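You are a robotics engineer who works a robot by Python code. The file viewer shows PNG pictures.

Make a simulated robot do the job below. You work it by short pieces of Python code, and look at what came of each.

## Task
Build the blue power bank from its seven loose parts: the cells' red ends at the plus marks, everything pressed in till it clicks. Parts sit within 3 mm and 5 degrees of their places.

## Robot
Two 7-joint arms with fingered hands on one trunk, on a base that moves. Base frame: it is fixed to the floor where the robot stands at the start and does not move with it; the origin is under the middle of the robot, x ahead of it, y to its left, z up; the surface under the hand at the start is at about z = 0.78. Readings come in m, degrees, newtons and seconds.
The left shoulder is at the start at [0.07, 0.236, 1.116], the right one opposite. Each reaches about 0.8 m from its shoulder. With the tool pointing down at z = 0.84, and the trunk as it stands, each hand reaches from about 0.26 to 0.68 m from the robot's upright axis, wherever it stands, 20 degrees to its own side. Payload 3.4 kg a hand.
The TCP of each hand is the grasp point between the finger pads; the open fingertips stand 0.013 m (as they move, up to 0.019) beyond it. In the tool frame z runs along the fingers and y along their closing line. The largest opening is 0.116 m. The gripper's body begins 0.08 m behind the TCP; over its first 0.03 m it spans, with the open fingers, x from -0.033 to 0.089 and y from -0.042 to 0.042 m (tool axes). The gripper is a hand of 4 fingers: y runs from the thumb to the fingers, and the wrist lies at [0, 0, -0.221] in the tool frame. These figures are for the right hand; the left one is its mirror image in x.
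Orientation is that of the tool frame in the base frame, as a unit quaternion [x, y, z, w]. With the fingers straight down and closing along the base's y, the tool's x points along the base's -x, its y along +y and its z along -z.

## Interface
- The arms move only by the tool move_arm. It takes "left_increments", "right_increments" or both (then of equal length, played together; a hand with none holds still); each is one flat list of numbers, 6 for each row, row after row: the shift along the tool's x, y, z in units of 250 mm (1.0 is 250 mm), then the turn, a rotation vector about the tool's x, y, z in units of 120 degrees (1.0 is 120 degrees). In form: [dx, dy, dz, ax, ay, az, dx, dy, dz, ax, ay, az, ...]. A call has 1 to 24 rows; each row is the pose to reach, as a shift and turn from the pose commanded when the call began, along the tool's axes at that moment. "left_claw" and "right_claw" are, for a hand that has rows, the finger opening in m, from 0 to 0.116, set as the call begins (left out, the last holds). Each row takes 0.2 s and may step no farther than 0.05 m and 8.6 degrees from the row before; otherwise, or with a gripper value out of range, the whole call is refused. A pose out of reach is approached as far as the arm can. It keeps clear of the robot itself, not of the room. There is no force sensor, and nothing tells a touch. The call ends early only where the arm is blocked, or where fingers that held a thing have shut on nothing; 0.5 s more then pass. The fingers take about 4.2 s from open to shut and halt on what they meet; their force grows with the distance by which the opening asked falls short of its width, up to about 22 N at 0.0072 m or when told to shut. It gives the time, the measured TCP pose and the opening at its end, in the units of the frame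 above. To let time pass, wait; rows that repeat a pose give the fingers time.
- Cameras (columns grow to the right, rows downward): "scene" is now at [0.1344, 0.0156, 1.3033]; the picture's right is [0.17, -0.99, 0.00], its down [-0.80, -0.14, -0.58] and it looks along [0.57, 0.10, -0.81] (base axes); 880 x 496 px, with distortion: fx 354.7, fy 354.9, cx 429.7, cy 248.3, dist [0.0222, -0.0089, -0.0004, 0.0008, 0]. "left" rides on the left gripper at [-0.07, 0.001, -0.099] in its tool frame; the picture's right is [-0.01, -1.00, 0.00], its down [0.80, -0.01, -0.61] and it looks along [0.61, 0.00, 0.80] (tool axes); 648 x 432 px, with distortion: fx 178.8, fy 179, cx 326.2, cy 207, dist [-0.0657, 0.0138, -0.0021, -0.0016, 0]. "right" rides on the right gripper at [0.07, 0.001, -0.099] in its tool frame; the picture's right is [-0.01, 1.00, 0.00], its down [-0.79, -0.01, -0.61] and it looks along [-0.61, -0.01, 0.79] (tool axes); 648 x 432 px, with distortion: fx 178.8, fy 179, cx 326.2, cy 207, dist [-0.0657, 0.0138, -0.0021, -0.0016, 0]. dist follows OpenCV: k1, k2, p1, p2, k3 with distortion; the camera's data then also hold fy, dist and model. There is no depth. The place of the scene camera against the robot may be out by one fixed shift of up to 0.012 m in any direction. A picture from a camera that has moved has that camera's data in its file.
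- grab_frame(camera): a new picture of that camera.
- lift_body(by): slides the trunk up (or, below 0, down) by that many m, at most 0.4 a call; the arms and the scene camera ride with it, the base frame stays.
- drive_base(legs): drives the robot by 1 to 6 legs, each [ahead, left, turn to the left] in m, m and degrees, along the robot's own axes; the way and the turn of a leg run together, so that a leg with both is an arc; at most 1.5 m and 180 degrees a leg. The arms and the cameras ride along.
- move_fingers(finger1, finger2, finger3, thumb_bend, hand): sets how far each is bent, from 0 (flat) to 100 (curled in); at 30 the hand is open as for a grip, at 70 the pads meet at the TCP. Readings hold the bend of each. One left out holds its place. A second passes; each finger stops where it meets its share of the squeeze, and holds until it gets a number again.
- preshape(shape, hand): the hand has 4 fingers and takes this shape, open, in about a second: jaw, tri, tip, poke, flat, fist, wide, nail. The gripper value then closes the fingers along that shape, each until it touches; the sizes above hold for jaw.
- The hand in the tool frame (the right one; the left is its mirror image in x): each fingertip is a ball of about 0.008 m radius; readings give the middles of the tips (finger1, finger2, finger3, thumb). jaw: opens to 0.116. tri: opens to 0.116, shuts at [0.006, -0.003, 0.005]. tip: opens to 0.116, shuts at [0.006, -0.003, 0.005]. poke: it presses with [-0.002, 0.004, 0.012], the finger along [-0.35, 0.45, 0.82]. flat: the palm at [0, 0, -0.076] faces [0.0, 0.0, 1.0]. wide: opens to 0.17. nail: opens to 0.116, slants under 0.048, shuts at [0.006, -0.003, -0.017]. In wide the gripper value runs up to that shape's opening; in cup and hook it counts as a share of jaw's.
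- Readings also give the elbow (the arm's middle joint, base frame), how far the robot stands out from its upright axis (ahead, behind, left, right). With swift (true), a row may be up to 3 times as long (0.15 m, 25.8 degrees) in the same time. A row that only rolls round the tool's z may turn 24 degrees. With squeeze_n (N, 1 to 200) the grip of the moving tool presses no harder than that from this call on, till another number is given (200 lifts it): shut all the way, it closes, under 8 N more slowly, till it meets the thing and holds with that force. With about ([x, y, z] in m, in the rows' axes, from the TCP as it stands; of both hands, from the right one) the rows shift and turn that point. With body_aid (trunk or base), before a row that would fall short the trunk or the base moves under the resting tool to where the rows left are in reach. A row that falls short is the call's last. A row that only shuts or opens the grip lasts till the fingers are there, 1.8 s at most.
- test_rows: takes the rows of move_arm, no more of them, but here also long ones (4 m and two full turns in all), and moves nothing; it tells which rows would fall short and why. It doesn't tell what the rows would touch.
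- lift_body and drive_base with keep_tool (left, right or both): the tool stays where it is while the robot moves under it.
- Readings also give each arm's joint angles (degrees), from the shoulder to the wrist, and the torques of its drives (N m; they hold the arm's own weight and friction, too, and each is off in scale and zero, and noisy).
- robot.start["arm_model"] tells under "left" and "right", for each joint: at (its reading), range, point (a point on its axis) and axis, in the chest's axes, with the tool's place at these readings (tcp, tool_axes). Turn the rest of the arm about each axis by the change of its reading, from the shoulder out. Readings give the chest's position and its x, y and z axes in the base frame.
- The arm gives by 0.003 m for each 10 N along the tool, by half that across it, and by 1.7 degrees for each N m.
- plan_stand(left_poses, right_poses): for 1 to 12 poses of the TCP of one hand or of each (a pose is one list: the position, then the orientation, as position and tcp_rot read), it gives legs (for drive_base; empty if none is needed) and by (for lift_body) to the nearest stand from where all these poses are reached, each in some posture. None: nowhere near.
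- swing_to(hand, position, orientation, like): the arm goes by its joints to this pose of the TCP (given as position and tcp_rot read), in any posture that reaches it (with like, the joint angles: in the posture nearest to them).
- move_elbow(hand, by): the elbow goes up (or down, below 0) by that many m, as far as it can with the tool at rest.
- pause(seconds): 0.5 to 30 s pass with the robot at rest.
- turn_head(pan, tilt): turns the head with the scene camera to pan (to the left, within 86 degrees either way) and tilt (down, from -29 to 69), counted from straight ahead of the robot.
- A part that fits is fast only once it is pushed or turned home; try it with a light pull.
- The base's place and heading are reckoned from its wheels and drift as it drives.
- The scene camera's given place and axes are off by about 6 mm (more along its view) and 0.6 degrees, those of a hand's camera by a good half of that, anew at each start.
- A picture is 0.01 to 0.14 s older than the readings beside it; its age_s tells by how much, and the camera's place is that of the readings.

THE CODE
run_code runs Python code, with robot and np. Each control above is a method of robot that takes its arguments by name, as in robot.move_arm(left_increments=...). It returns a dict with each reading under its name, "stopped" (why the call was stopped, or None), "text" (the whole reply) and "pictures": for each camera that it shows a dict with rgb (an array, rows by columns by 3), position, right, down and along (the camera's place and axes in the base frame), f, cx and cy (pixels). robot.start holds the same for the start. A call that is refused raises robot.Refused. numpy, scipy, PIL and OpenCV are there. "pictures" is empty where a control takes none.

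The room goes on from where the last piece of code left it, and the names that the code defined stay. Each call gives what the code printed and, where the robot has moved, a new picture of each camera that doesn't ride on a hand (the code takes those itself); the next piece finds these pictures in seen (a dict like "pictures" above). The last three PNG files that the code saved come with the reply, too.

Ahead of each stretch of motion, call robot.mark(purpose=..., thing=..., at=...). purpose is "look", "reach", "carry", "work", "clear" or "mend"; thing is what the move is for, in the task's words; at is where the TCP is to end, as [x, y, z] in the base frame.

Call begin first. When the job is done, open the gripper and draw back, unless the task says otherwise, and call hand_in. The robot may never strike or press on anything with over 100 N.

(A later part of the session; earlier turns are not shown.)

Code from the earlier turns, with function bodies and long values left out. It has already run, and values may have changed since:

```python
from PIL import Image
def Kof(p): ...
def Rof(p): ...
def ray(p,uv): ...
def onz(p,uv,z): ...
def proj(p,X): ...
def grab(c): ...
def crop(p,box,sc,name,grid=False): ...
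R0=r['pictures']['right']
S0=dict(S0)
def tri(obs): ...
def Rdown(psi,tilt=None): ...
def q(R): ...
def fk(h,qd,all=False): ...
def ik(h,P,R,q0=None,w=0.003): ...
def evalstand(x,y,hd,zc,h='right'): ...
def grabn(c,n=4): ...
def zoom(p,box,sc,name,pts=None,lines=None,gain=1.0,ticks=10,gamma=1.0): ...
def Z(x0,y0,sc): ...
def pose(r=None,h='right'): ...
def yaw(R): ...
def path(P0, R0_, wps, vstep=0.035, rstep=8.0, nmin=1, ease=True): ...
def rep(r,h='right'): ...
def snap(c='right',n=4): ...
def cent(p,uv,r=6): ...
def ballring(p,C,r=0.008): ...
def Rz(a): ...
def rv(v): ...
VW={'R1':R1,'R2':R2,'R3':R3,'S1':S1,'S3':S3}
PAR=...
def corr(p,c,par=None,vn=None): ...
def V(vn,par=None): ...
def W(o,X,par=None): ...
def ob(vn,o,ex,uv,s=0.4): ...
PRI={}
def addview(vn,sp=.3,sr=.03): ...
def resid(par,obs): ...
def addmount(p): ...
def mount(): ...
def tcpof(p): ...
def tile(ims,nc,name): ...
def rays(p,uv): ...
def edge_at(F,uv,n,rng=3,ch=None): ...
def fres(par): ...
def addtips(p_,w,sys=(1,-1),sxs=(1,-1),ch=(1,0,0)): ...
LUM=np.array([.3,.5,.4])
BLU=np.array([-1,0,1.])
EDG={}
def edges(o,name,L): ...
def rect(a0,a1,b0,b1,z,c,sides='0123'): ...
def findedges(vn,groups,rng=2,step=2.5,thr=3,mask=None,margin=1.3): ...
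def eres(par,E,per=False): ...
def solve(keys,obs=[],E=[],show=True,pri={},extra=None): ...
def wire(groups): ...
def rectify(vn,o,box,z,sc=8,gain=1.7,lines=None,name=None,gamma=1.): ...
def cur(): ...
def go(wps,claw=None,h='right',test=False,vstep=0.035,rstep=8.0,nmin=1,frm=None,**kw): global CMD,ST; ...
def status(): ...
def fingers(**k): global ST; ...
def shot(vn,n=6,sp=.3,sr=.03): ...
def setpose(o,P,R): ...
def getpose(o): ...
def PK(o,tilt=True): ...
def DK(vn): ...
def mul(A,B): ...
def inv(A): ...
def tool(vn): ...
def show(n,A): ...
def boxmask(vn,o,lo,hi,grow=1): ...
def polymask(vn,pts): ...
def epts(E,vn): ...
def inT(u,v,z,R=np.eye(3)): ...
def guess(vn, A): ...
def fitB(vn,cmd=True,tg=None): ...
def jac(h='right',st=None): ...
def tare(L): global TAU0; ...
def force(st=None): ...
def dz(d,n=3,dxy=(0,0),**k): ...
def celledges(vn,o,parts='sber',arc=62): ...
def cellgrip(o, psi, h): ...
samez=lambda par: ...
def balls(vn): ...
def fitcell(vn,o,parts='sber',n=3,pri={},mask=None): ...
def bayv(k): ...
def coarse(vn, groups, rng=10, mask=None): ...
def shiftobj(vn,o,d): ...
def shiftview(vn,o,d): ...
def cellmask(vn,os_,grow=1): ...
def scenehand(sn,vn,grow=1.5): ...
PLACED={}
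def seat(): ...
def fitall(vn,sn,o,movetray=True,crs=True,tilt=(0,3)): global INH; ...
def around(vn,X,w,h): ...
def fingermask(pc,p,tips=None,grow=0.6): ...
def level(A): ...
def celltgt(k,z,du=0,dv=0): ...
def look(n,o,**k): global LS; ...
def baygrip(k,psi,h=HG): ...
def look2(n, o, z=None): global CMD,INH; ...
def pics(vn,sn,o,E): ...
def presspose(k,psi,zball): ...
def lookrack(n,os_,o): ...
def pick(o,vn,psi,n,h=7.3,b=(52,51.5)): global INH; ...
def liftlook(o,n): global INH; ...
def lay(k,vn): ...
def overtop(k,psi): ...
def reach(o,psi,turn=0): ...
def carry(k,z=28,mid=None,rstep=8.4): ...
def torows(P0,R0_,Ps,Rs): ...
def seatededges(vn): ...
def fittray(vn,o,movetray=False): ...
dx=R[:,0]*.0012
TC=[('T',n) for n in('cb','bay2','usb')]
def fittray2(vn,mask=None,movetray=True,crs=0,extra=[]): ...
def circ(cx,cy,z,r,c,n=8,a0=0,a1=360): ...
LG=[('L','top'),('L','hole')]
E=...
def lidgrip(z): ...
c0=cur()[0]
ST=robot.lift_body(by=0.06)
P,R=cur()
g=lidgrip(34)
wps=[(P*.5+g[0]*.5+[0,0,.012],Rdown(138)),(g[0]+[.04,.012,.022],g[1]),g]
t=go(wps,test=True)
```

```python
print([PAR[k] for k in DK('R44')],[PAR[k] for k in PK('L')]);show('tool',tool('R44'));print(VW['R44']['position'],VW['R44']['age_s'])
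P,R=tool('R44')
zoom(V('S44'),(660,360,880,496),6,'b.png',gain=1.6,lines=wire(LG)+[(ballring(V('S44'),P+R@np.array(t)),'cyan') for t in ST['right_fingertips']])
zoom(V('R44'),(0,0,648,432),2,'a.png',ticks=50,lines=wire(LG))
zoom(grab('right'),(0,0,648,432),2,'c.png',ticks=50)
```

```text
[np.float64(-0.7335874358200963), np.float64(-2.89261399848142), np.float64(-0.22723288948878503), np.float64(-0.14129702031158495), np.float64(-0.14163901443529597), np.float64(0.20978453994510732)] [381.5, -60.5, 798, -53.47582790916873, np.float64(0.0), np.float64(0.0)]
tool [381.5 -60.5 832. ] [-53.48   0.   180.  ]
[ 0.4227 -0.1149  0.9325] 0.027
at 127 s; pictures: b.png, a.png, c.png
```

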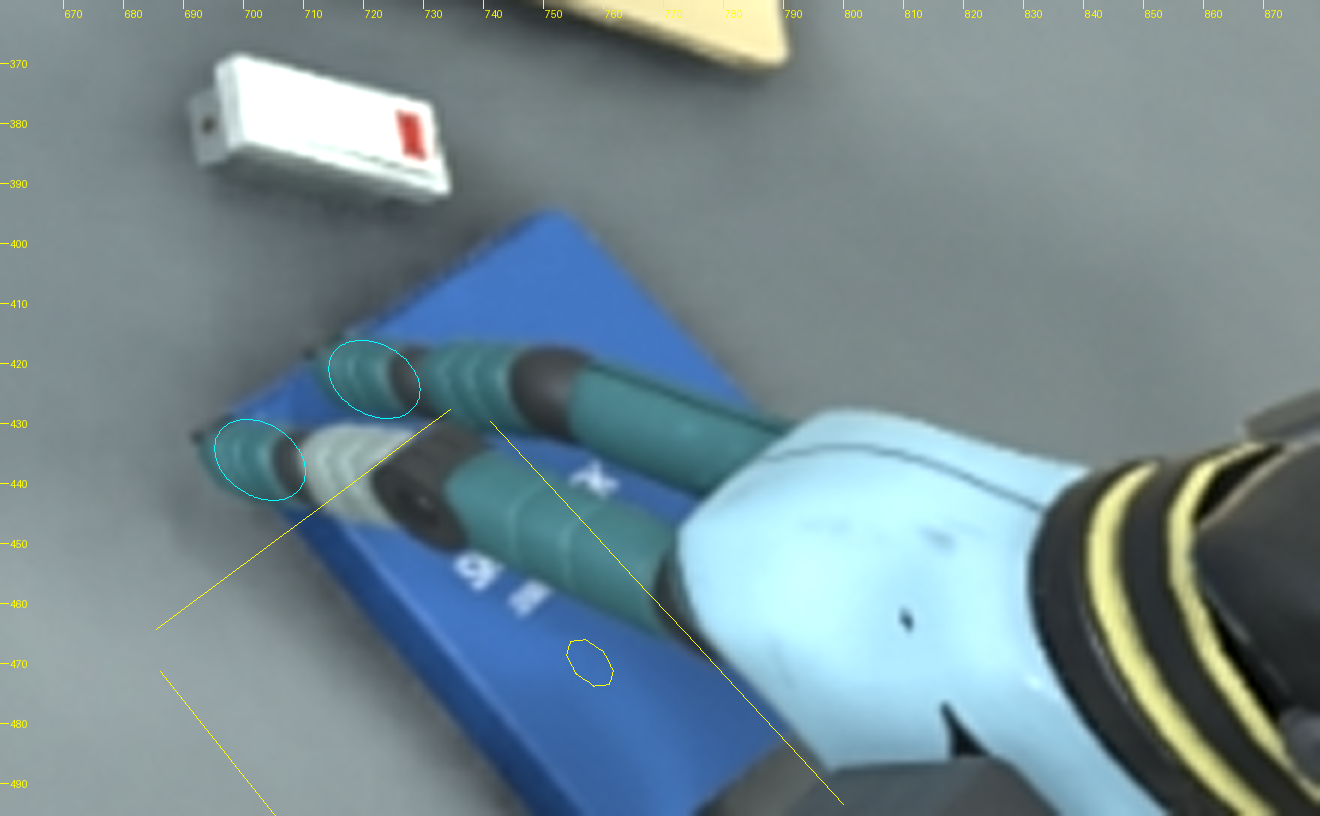

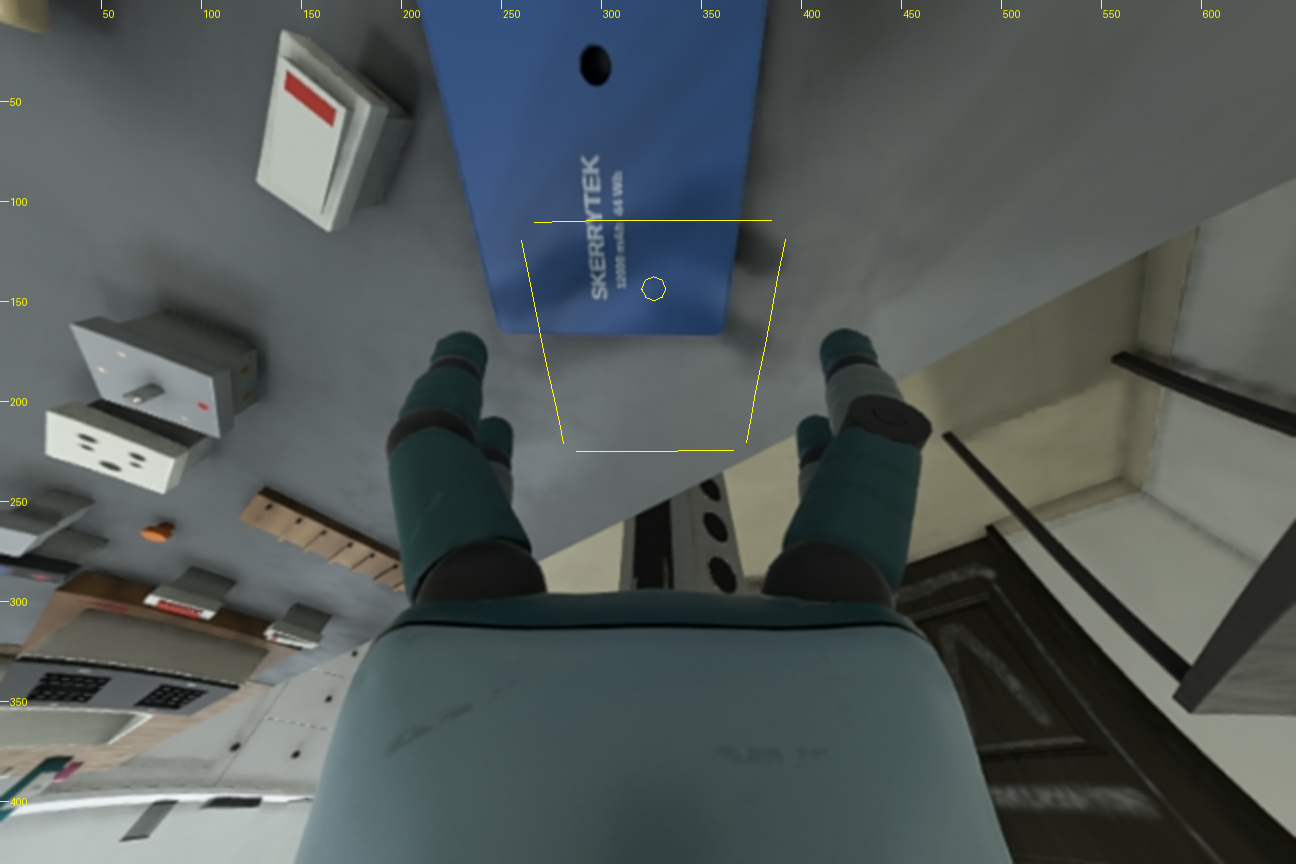

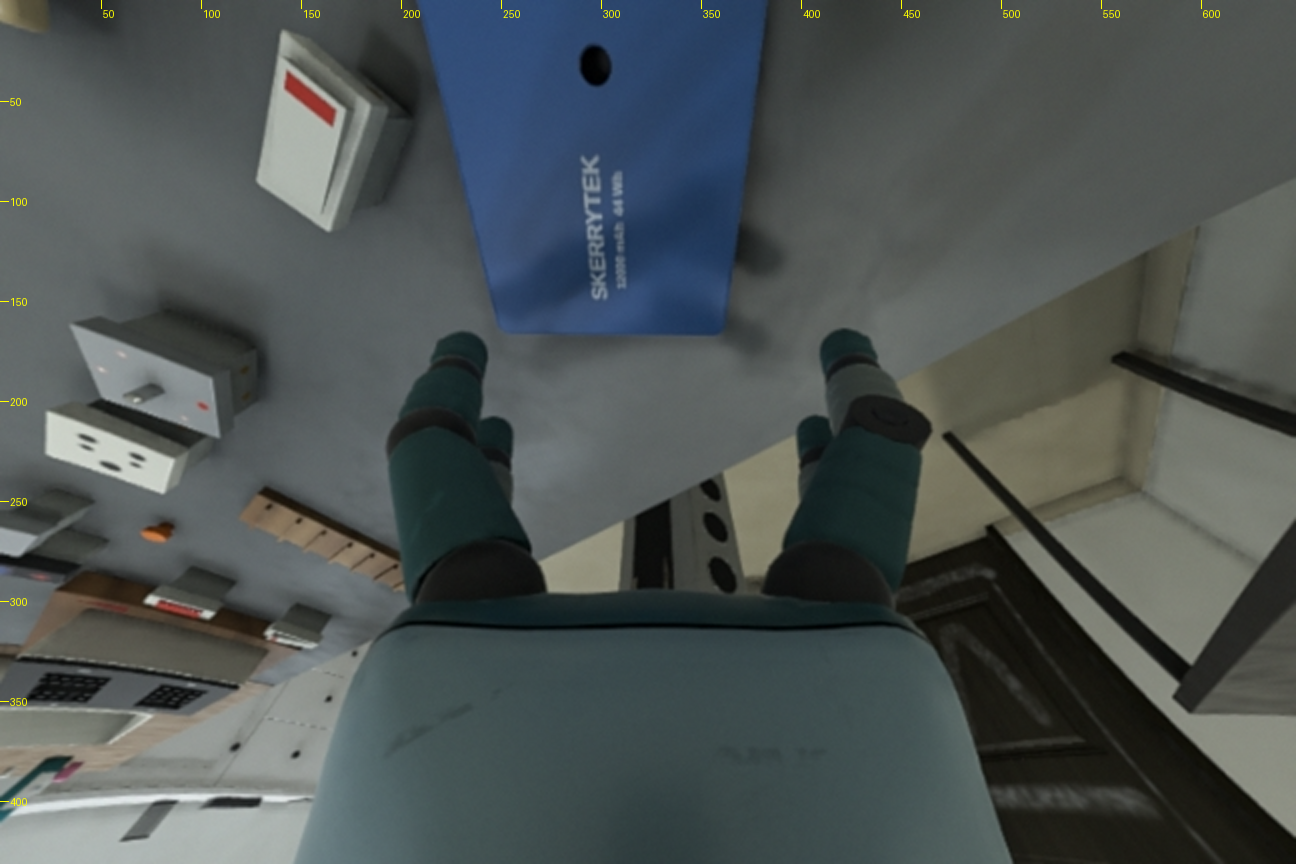

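```python
pc=V('R44');h=onz(pc,(297.5,32),.798);a=onz(pc,(249,166.3),.798);b=onz(pc,(361,167),.798);m=(a+b)/2;d=h-m
print(np.linalg.norm(a-b),np.linalg.norm(d));ang=np.degrees(np.arctan2(d[1],d[0]))
setpose('L',m+d/np.linalg.norm(d)*.055,Rz(ang));PAR.update(Ll=55,Lw=48.6)
for it in range(3):
    EL44=findedges('R44',LG,2.5);solve(['Lx','Ly','Lz','La','Lu','Lr'],[],EL44,show=it==2)
EL44=findedges('R44',LG,2)
g=lidgrip(16);P,R=CMD
print('switch',onz(pc,(190,100),.805),onz(pc,(193,52),.805),'thumb',g[0]+g[1]@[.019,-.066,0],g[0]+g[1]@[-.019,-.066,0])
robot.mark(purpose='reach',thing='lid of the power bank',at=[float(x) for x in lidgrip(0)[0]])
go([(P*.15+lidgrip(30)[0]*.85,g[1]),lidgrip(22),g],frm=tool('R44'),vstep=.018)
shot('R45');PRI.update(guess('R45',CMD));shot('S45')
zoom(V('R45'),(200,70,450,270),5,'a.png',gain=1.5,lines=wire(LG))
```

```text
0.09523207361809546 0.0849445743229206
rms 0.27 Lx=434.47(0.07), Ly=-102.90(0.11), Lz=795.41(0.15), La=-54.65(0.08), Lu=31.64(0.14), Lr=4.46(0.03)
switch [ 0.4927 -0.0583  0.805 ] [ 0.4969 -0.0857  0.805 ] thumb [ 0.4993 -0.0802  0.8114] [ 0.4773 -0.0492  0.8114]
t 129.2 P [ 434.6 -100.4  815.7] yaw 125.51 err mm [0.1 2.5 4.3] deg [ 1.67  0.67 -0.16] w 0.1162 bend [30.0, 30.0, 30.0, 25.0] 
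  q [49.8, 106.0, -84.6, 125.6, -102.3, 54.9, -11.9] tau [-0.02, 4.57, 1.81, -0.11, -0.3, 0.79, 0.32]
at 129 s; pictures: scene, a.png
```

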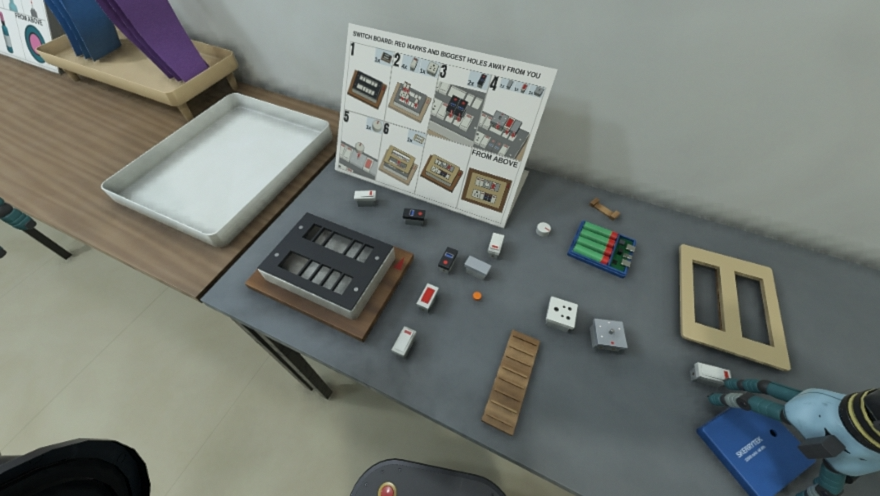

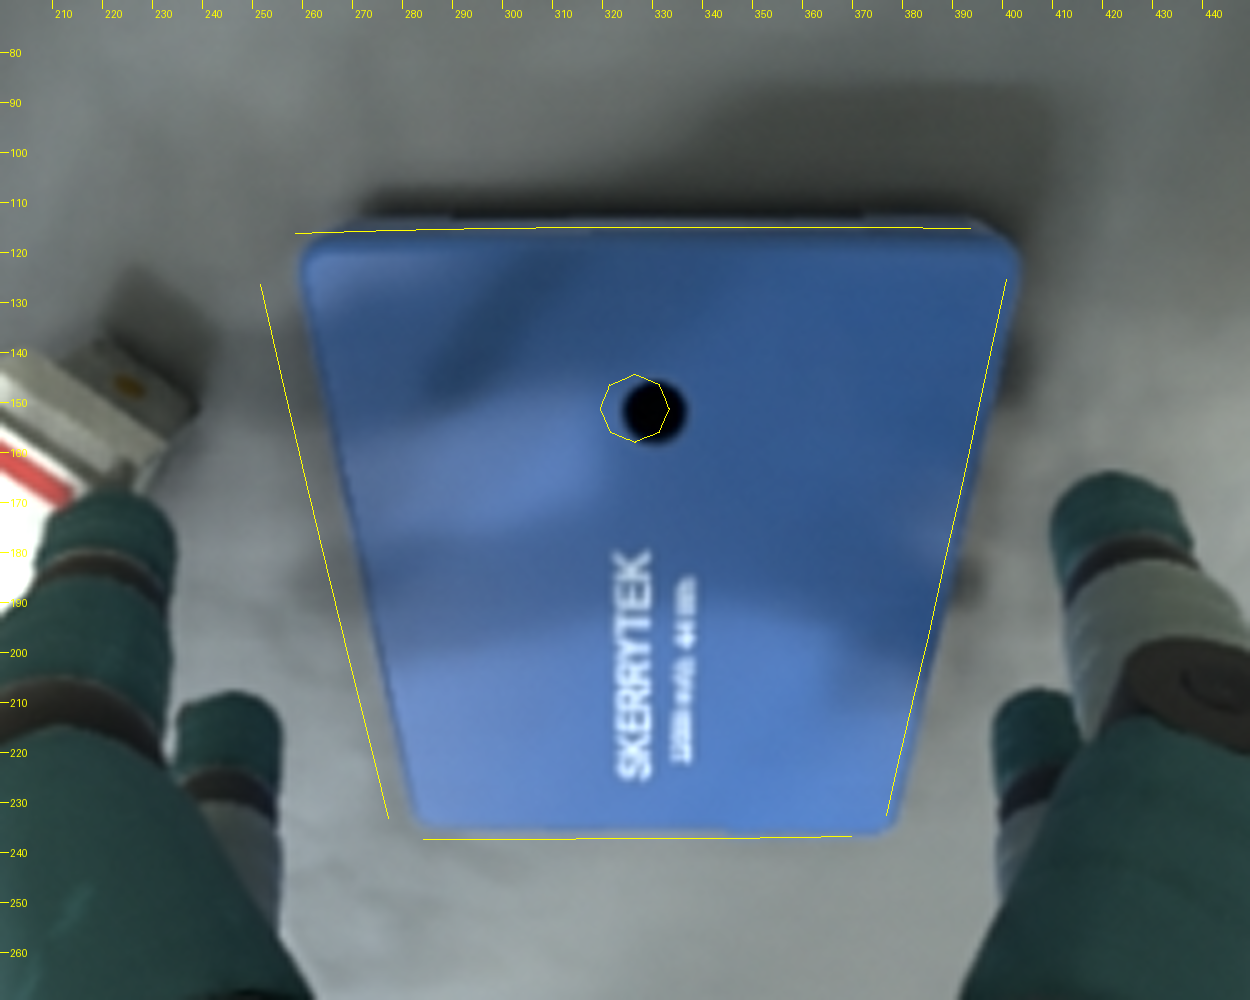

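```python
robot.mark(purpose='mend',thing='lid of the power bank',at=[float(x) for x in CMD[0]+[0,0,.022]])
dz(22,4)
shot('R46');PRI.update(guess('R46',CMD));shot('S46')
tile([zoom(V(v),(110,90,290,250),4,None,gain=1.2,ticks=20) for v in('R45','R46')],2,'a.png')
tile([zoom(V(v),(675,345,755,410),6,None,gain=1.2) for v in('S44','S45','S46')],3,'b.png')
zoom(V('R46'),(0,0,648,432),2,'c.png',ticks=50,lines=wire(LG))
```

```text
t 130.5 P [ 434.8 -102.3  834.7] yaw 125.39 err mm [0.3 0.6 1.3] deg [ 0.08  0.11 -0.04] w 0.1157 bend [30.0, 30.0, 30.0, 30.0] 
  q [50.8, 107.1, -81.8, 126.8, -99.7, 59.8, -12.5] tau [3.16, 4.95, 5.29, 0.67, -0.05, 0.09, 0.19]
at 131 s; pictures: scene, a.png, b.png, c.png
```

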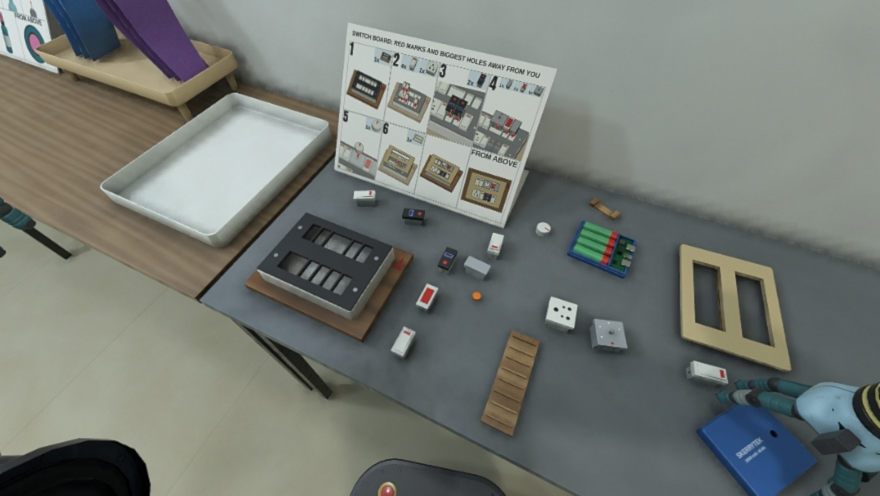

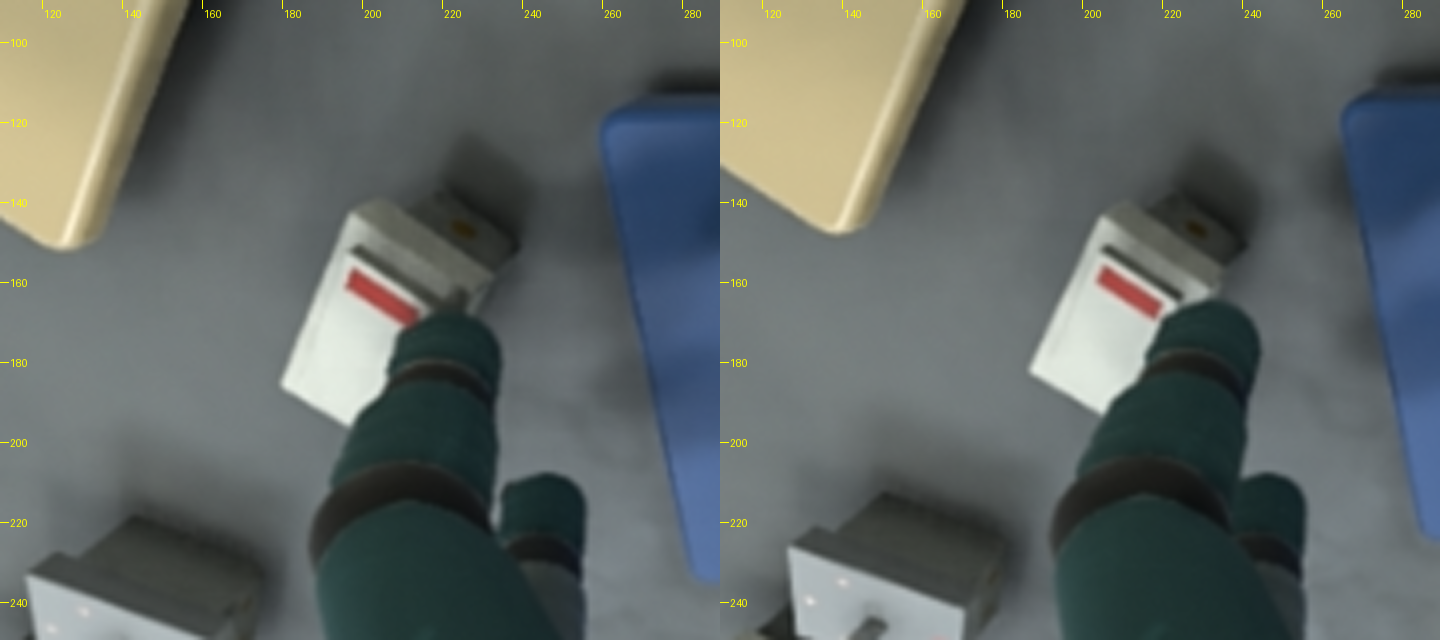

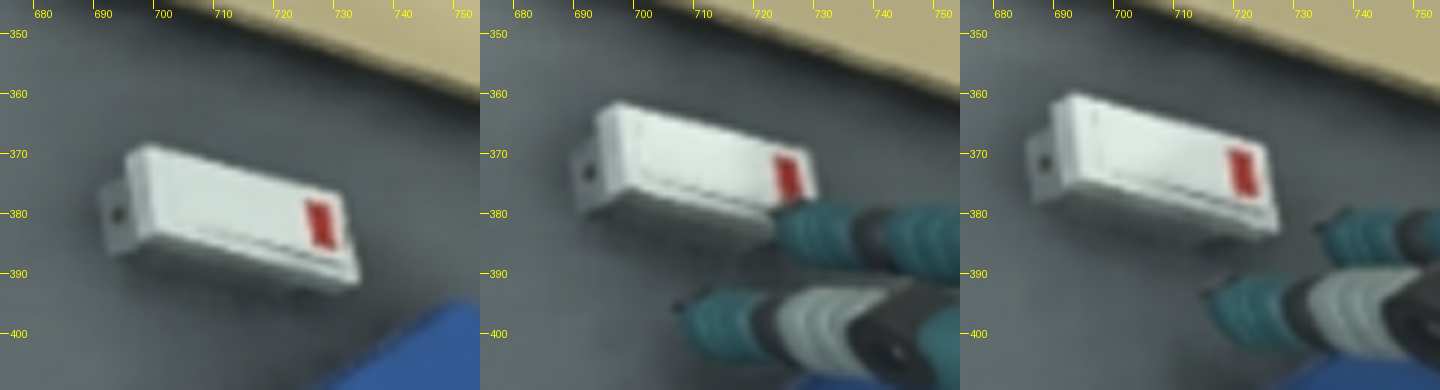

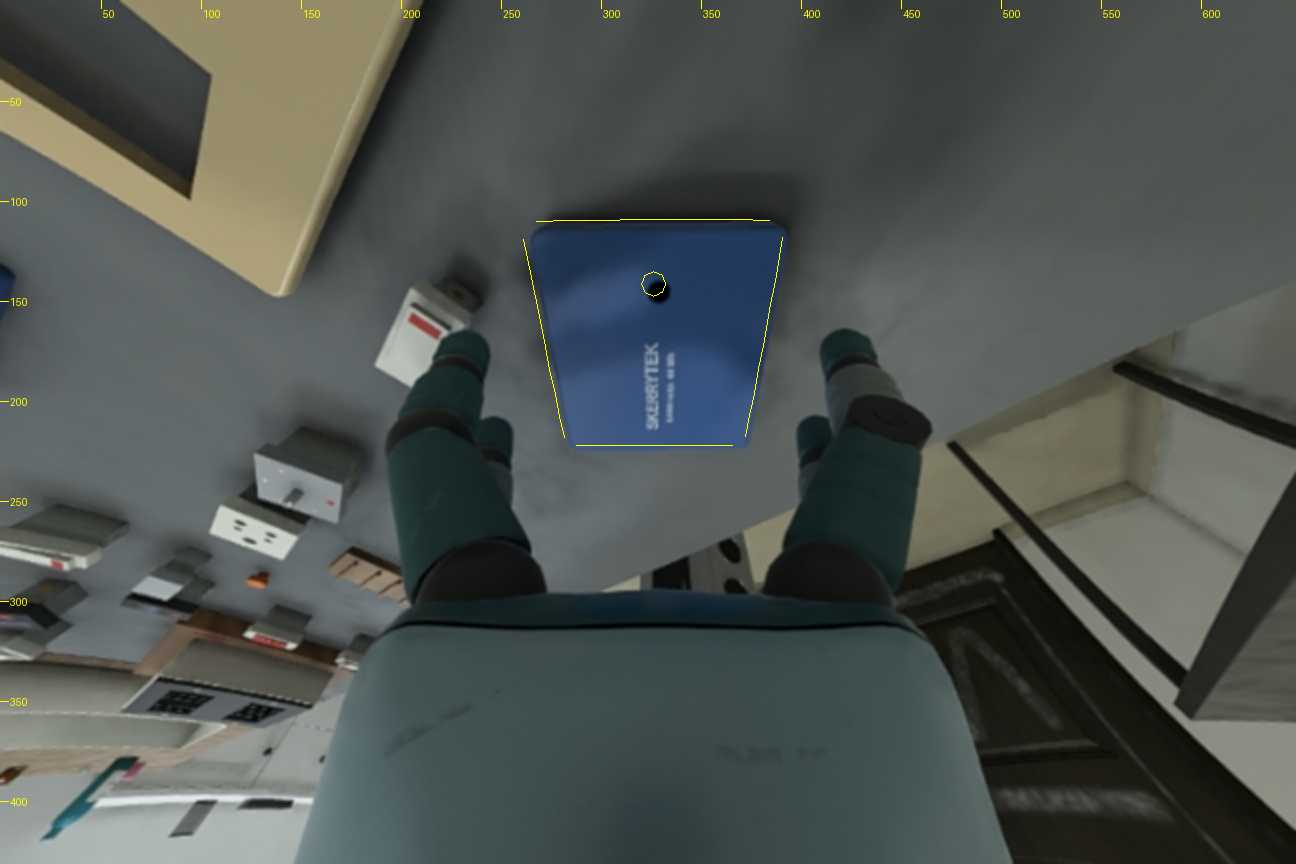

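```python
edges('L','top',[('(-Ll,-Lw+6,0)','(-Ll,Lw-6,0)',(-1,0,0),BLU),('(-Ll+6,-Lw,0)','(Ll-6,-Lw,0)',(0,-1,0),BLU),('(-Ll+6,Lw,0)','(Ll-6,Lw,0)',(0,1,0),BLU)])
shiftobj('R46','L',coarse('R46',LG,6))
for k in DK('R44'): PRI[k]=(PAR[k],4 if int(k[-1])<3 else .15)
for it in range(3):
    E=findedges('R46',LG,2.5);solve(['Lx','Ly','Lz','La','Lu','Lr']+DK('R44'),[],E+EL44,show=it==2)
show('lid in tool',mul(inv(tool('R46')),getpose('L')))
pc=V('R46');z46=Z(110-180,90,4)
def inL(X): return mul(inv(getpose('L')),(X,np.eye(3)))[0]*1000
for z in (.803,.809): print([inL(onz(pc,z46(*a),z)).round(1) for a in [(1217,288),(1226,268),(1102,213),(1028,373)]],inL(onz(pc,z46(1245,245),.781)))
zs46=Z(675-160,345,6)
print(inL(tri([(pc,z46(1102,213)),(V('S46'),zs46(1268,143))])[0]),inL(tri([(pc,z46(1130,293)),(V('S46'),zs46(1243,173))])[0]),inL(tri([(pc,(328.5,145.3)),(V('S46'),(773,432.5))])[0]))
rectify('R46','L',(-65,-130,65,60),12,5,gain=1.2,name='a.png')
zoom(V('S46'),(690,395,825,496),8,'b.png',gain=1.6,lines=wire(LG))
```

```text
rms 0.29 Lx=430.84(0.11), Ly=-101.55(0.15), Lz=795.30(0.19), La=-54.50(0.10), Lu=31.54(0.13), Lr=4.46(0.03), R44d0=1.46(0.36), R44d1=-0.40(0.33), R44d2=1.92(0.28), R44d3=-0.14(0.13), R44d4=-0.10(0.12), R44d5=0.09(0.13)
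lid in tool [-3.19  2.18 38.11] [ -0.15   0.   180.  ]
[array([22.4, 78.1,  7.7]), array([26.6, 74.9,  7.7]), array([38.3, 96.1,  7.7]), array([  3.4, 128.4,   7.7])] [ 23.4722  80.478  -14.3025]
[array([24.9, 74.7, 13.7]), array([28.9, 71.7, 13.7]), array([40.1, 92. , 13.7]), array([  6.8, 122.9,  13.7])] [ 23.4722  80.478  -14.3025]
[40.0028 95.1599 11.3616] [25.1966 93.2282 14.8054] [31.9994  2.2587 -0.5507]
at 131 s; pictures: a.png, b.png
```

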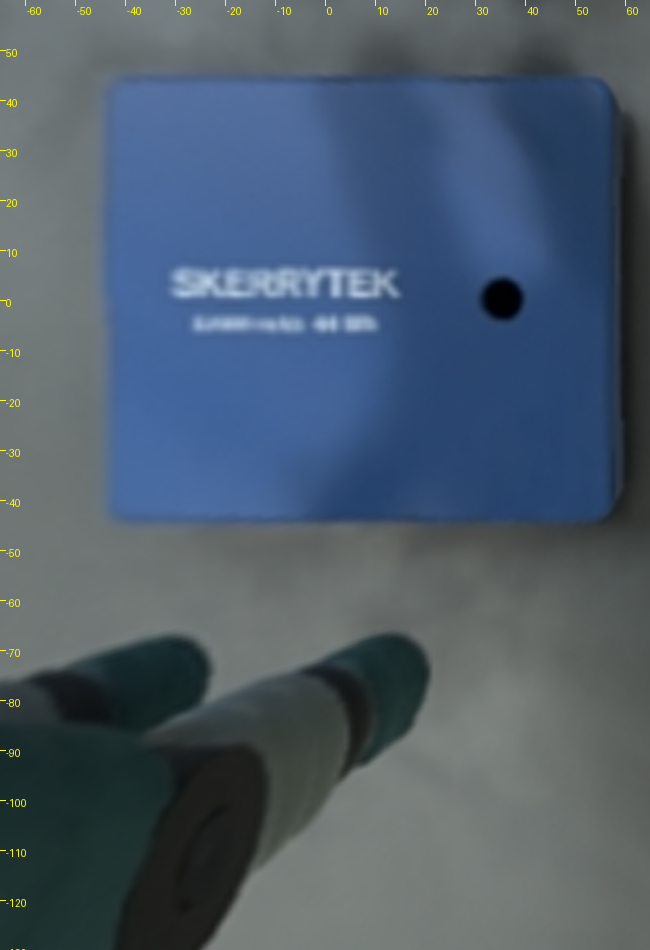

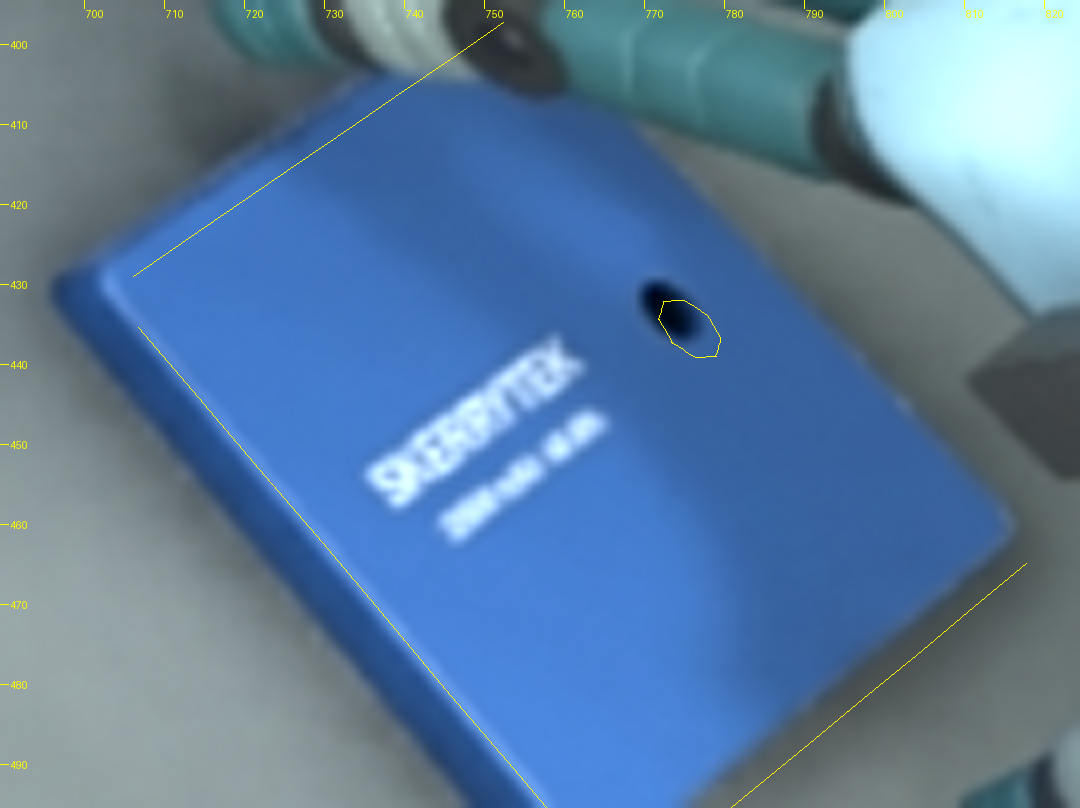

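```python
import inspect
print(LG,TC)
for g in LG: print(g,[e[4] for e in EDG[g]])
Image.fromarray(VW['R46']['rgb']).resize((1296,864),Image.LANCZOS).save('a.png')
Image.fromarray(VW['S46']['rgb']).resize((1760,992),Image.LANCZOS).save('b.png')
```

```text
[('L', 'top'), ('L', 'hole')] [('T', 'cb'), ('T', 'bay2'), ('T', 'usb')]
('L', 'top') ['(-Ll,-Lw+6,0)', '(-Ll+6,-Lw,0)', '(-Ll+6,Lw,0)']
('L', 'hole') ['(Lu+Lr*1.08461,0+Lr*-0.00535,0)', '(Lu+Lr*0.77071,0+Lr*0.76315,0)', '(Lu+Lr*0.00535,0+Lr*1.08461,0)', '(Lu+Lr*-0.76315,0+Lr*0.77071,0)', '(Lu+Lr*-1.08461,0+Lr*0.00535,0)', '(Lu+Lr*-0.77071,0+Lr*-0.76315,0)', '(Lu+Lr*-0.00535,0+Lr*-1.08461,0)', '(Lu+Lr*0.76315,0+Lr*-0.77071,0)']
at 131 s; pictures: a.png, b.png
```

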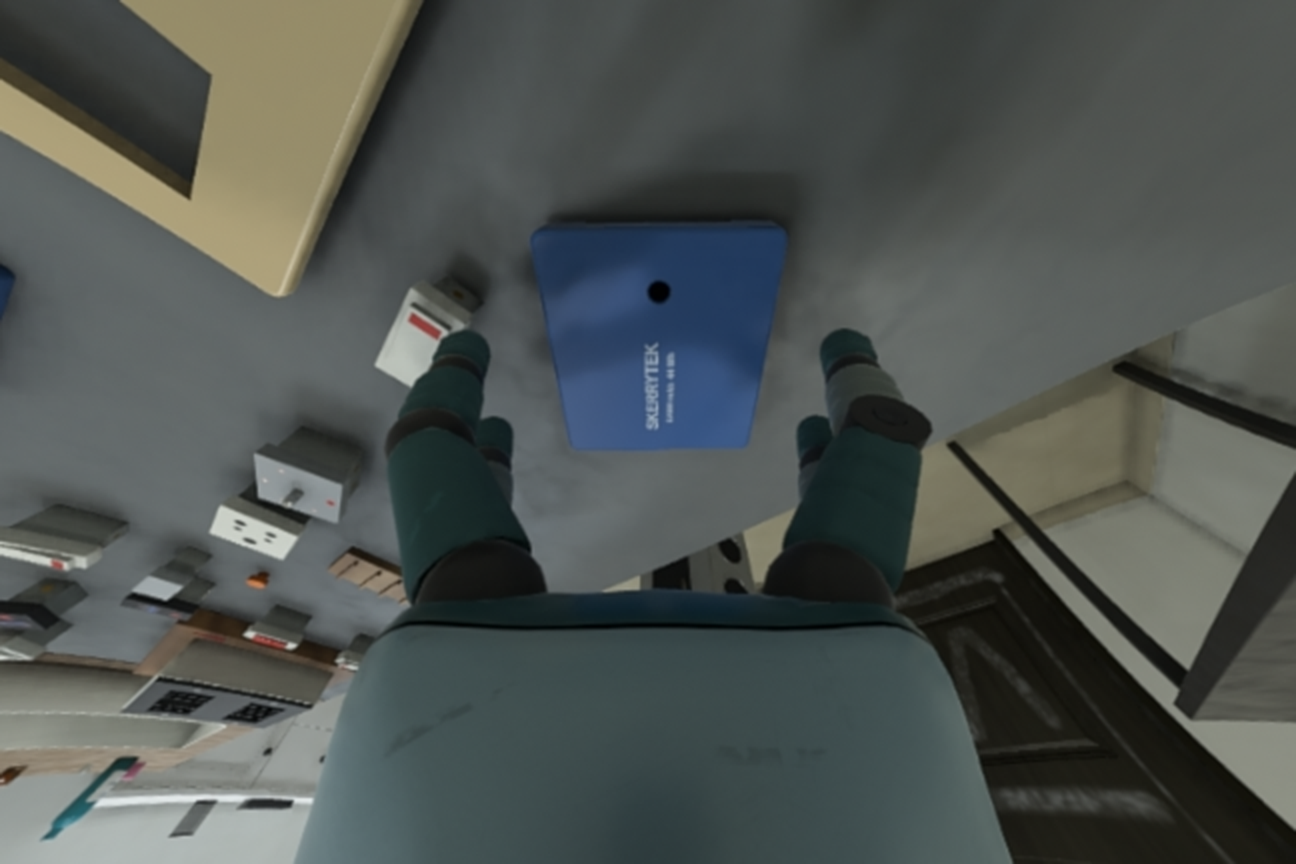

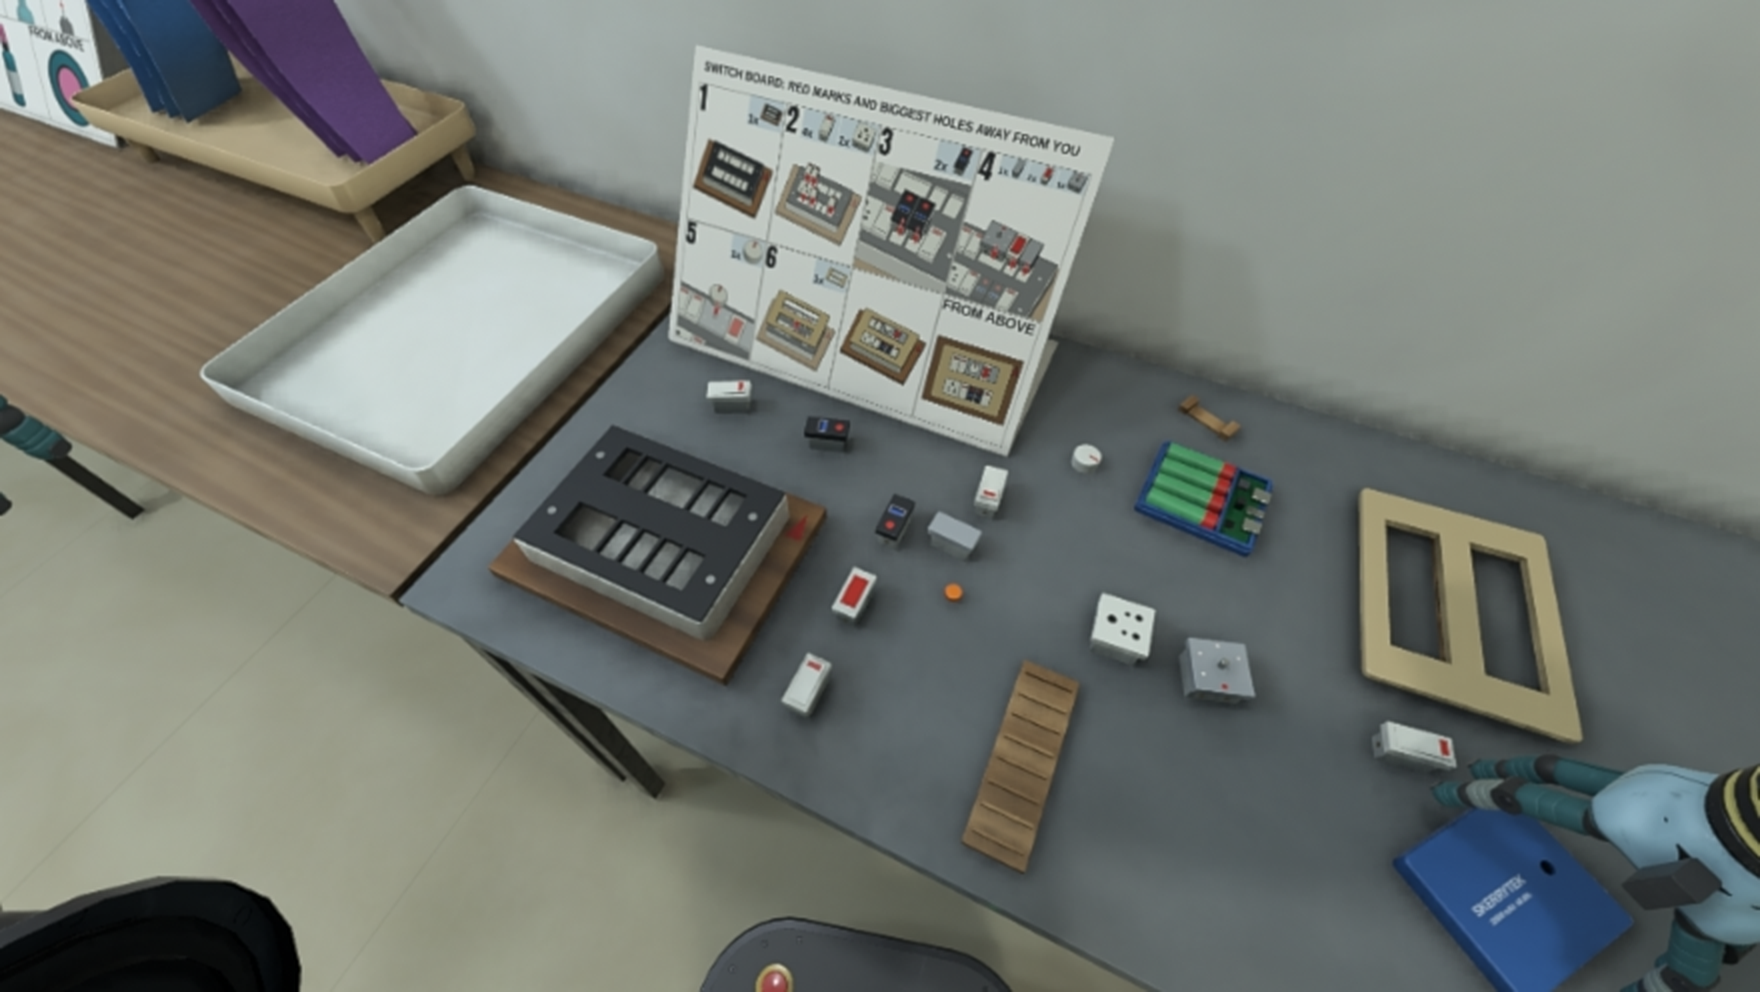

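```python
Rg=Rdown(PAR['La']+180)
robot.mark(purpose='reach',thing='lid of the power bank',at=W('L',[-5,0,0]).tolist())
go([(W('L',[-5,-0.5,27]),Rg)],claw=0.106,frm=tool('R46'),nmin=3)
shot('R47');shot('S47');PRI.update(guess('R47',CMD))
for it in range(3):
    E=findedges('R47',LG,3)+findedges('R46',LG,2)
    solve(['Lx','Ly','Lz','La']+DK('R47'),[],E,show=it==2)
show(mul(inv(tool('R47')),getpose('L')))
zoom(V('R47'),(150,70,480,270),4,'a.png',lines=wire(LG)+balls('R47'),gain=1.5)
zoom(V('S47'),(660,340,880,496),6,'b.png',lines=wire(LG),gain=1.3)
print(ST['right_fingertips'])
```

```text
t 131.7 P [428.  -96.5 822. ] yaw 125.33 err mm [ 0.5  1.3 -0.3] deg [0.03 0.18 0.17] w 0.1051 bend [38.0, 39.0, 38.0, 34.0] 
  q [49.5, 106.9, -83.4, 127.7, -102.1, 57.6, -10.6] tau [3.01, 5.41, 5.01, 1.08, -0.06, -0.01, 0.16]
rms 0.27 Lx=430.84(0.08), Ly=-101.59(0.10), Lz=795.32(0.17), La=-54.41(0.09), R47d0=1.42(0.25), R47d1=-0.70(0.25), R47d2=-0.15(0.24), R47d3=-0.21(0.08), R47d4=0.11(0.09), R47d5=-0.13(0.09)
Traceback (most recent call last):
  File "code80", line 8, in <module>
    show(mul(inv(tool('R47')),getpose('L')))
    ~~~~^^^^^^^^^^^^^^^^^^^^^^^^^^^^^^^^^^^^
TypeError: show() missing 1 required positional argument: 'A'
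at 132 s; pictures: scene
```

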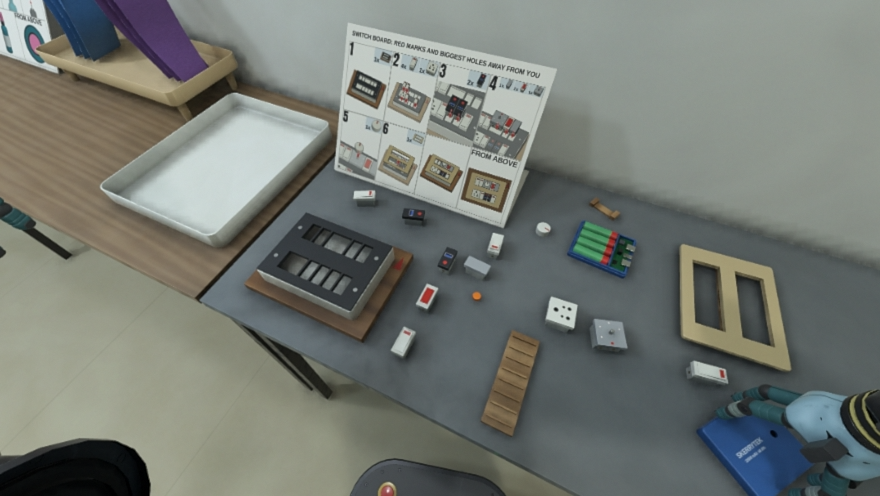

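```python
show('lid in tool',mul(inv(tool('R47')),getpose('L')))
print(ST['right_fingertips'])
P,R=tool('R47')
fut=[(ballring(V('R47'),P+R@np.array([t[0],t[1],t[2]+0.012]),0.0105),'red') for t in ST['right_fingertips']]
zoom(V('R47'),(150,70,480,270),4,'a.png',lines=wire(LG)+balls('R47')+fut,gain=1.5)
zoom(V('S47'),(660,340,880,496),6,'b.png',lines=wire(LG),gain=1.3)
print([inL(P+R@np.array(t)).round(1) for t in ST['right_fingertips']])
```

```text
lid in tool [ 5.51 -0.98 26.69] [ -0.1    0.03 179.98]
[[0.0196, 0.0538, 0.0073], [-0.0195, 0.0542, 0.0071], [-0.0188, -0.0543, 0.0062], [0.0188, -0.0575, 0.0059]]
[array([ 14. , -54.8,  19.4]), array([-25.1, -55.1,  19.6]), array([-24.2,  53.4,  20.5]), array([13.4, 56.5, 20.8])]
at 132 s; pictures: a.png, b.png
```

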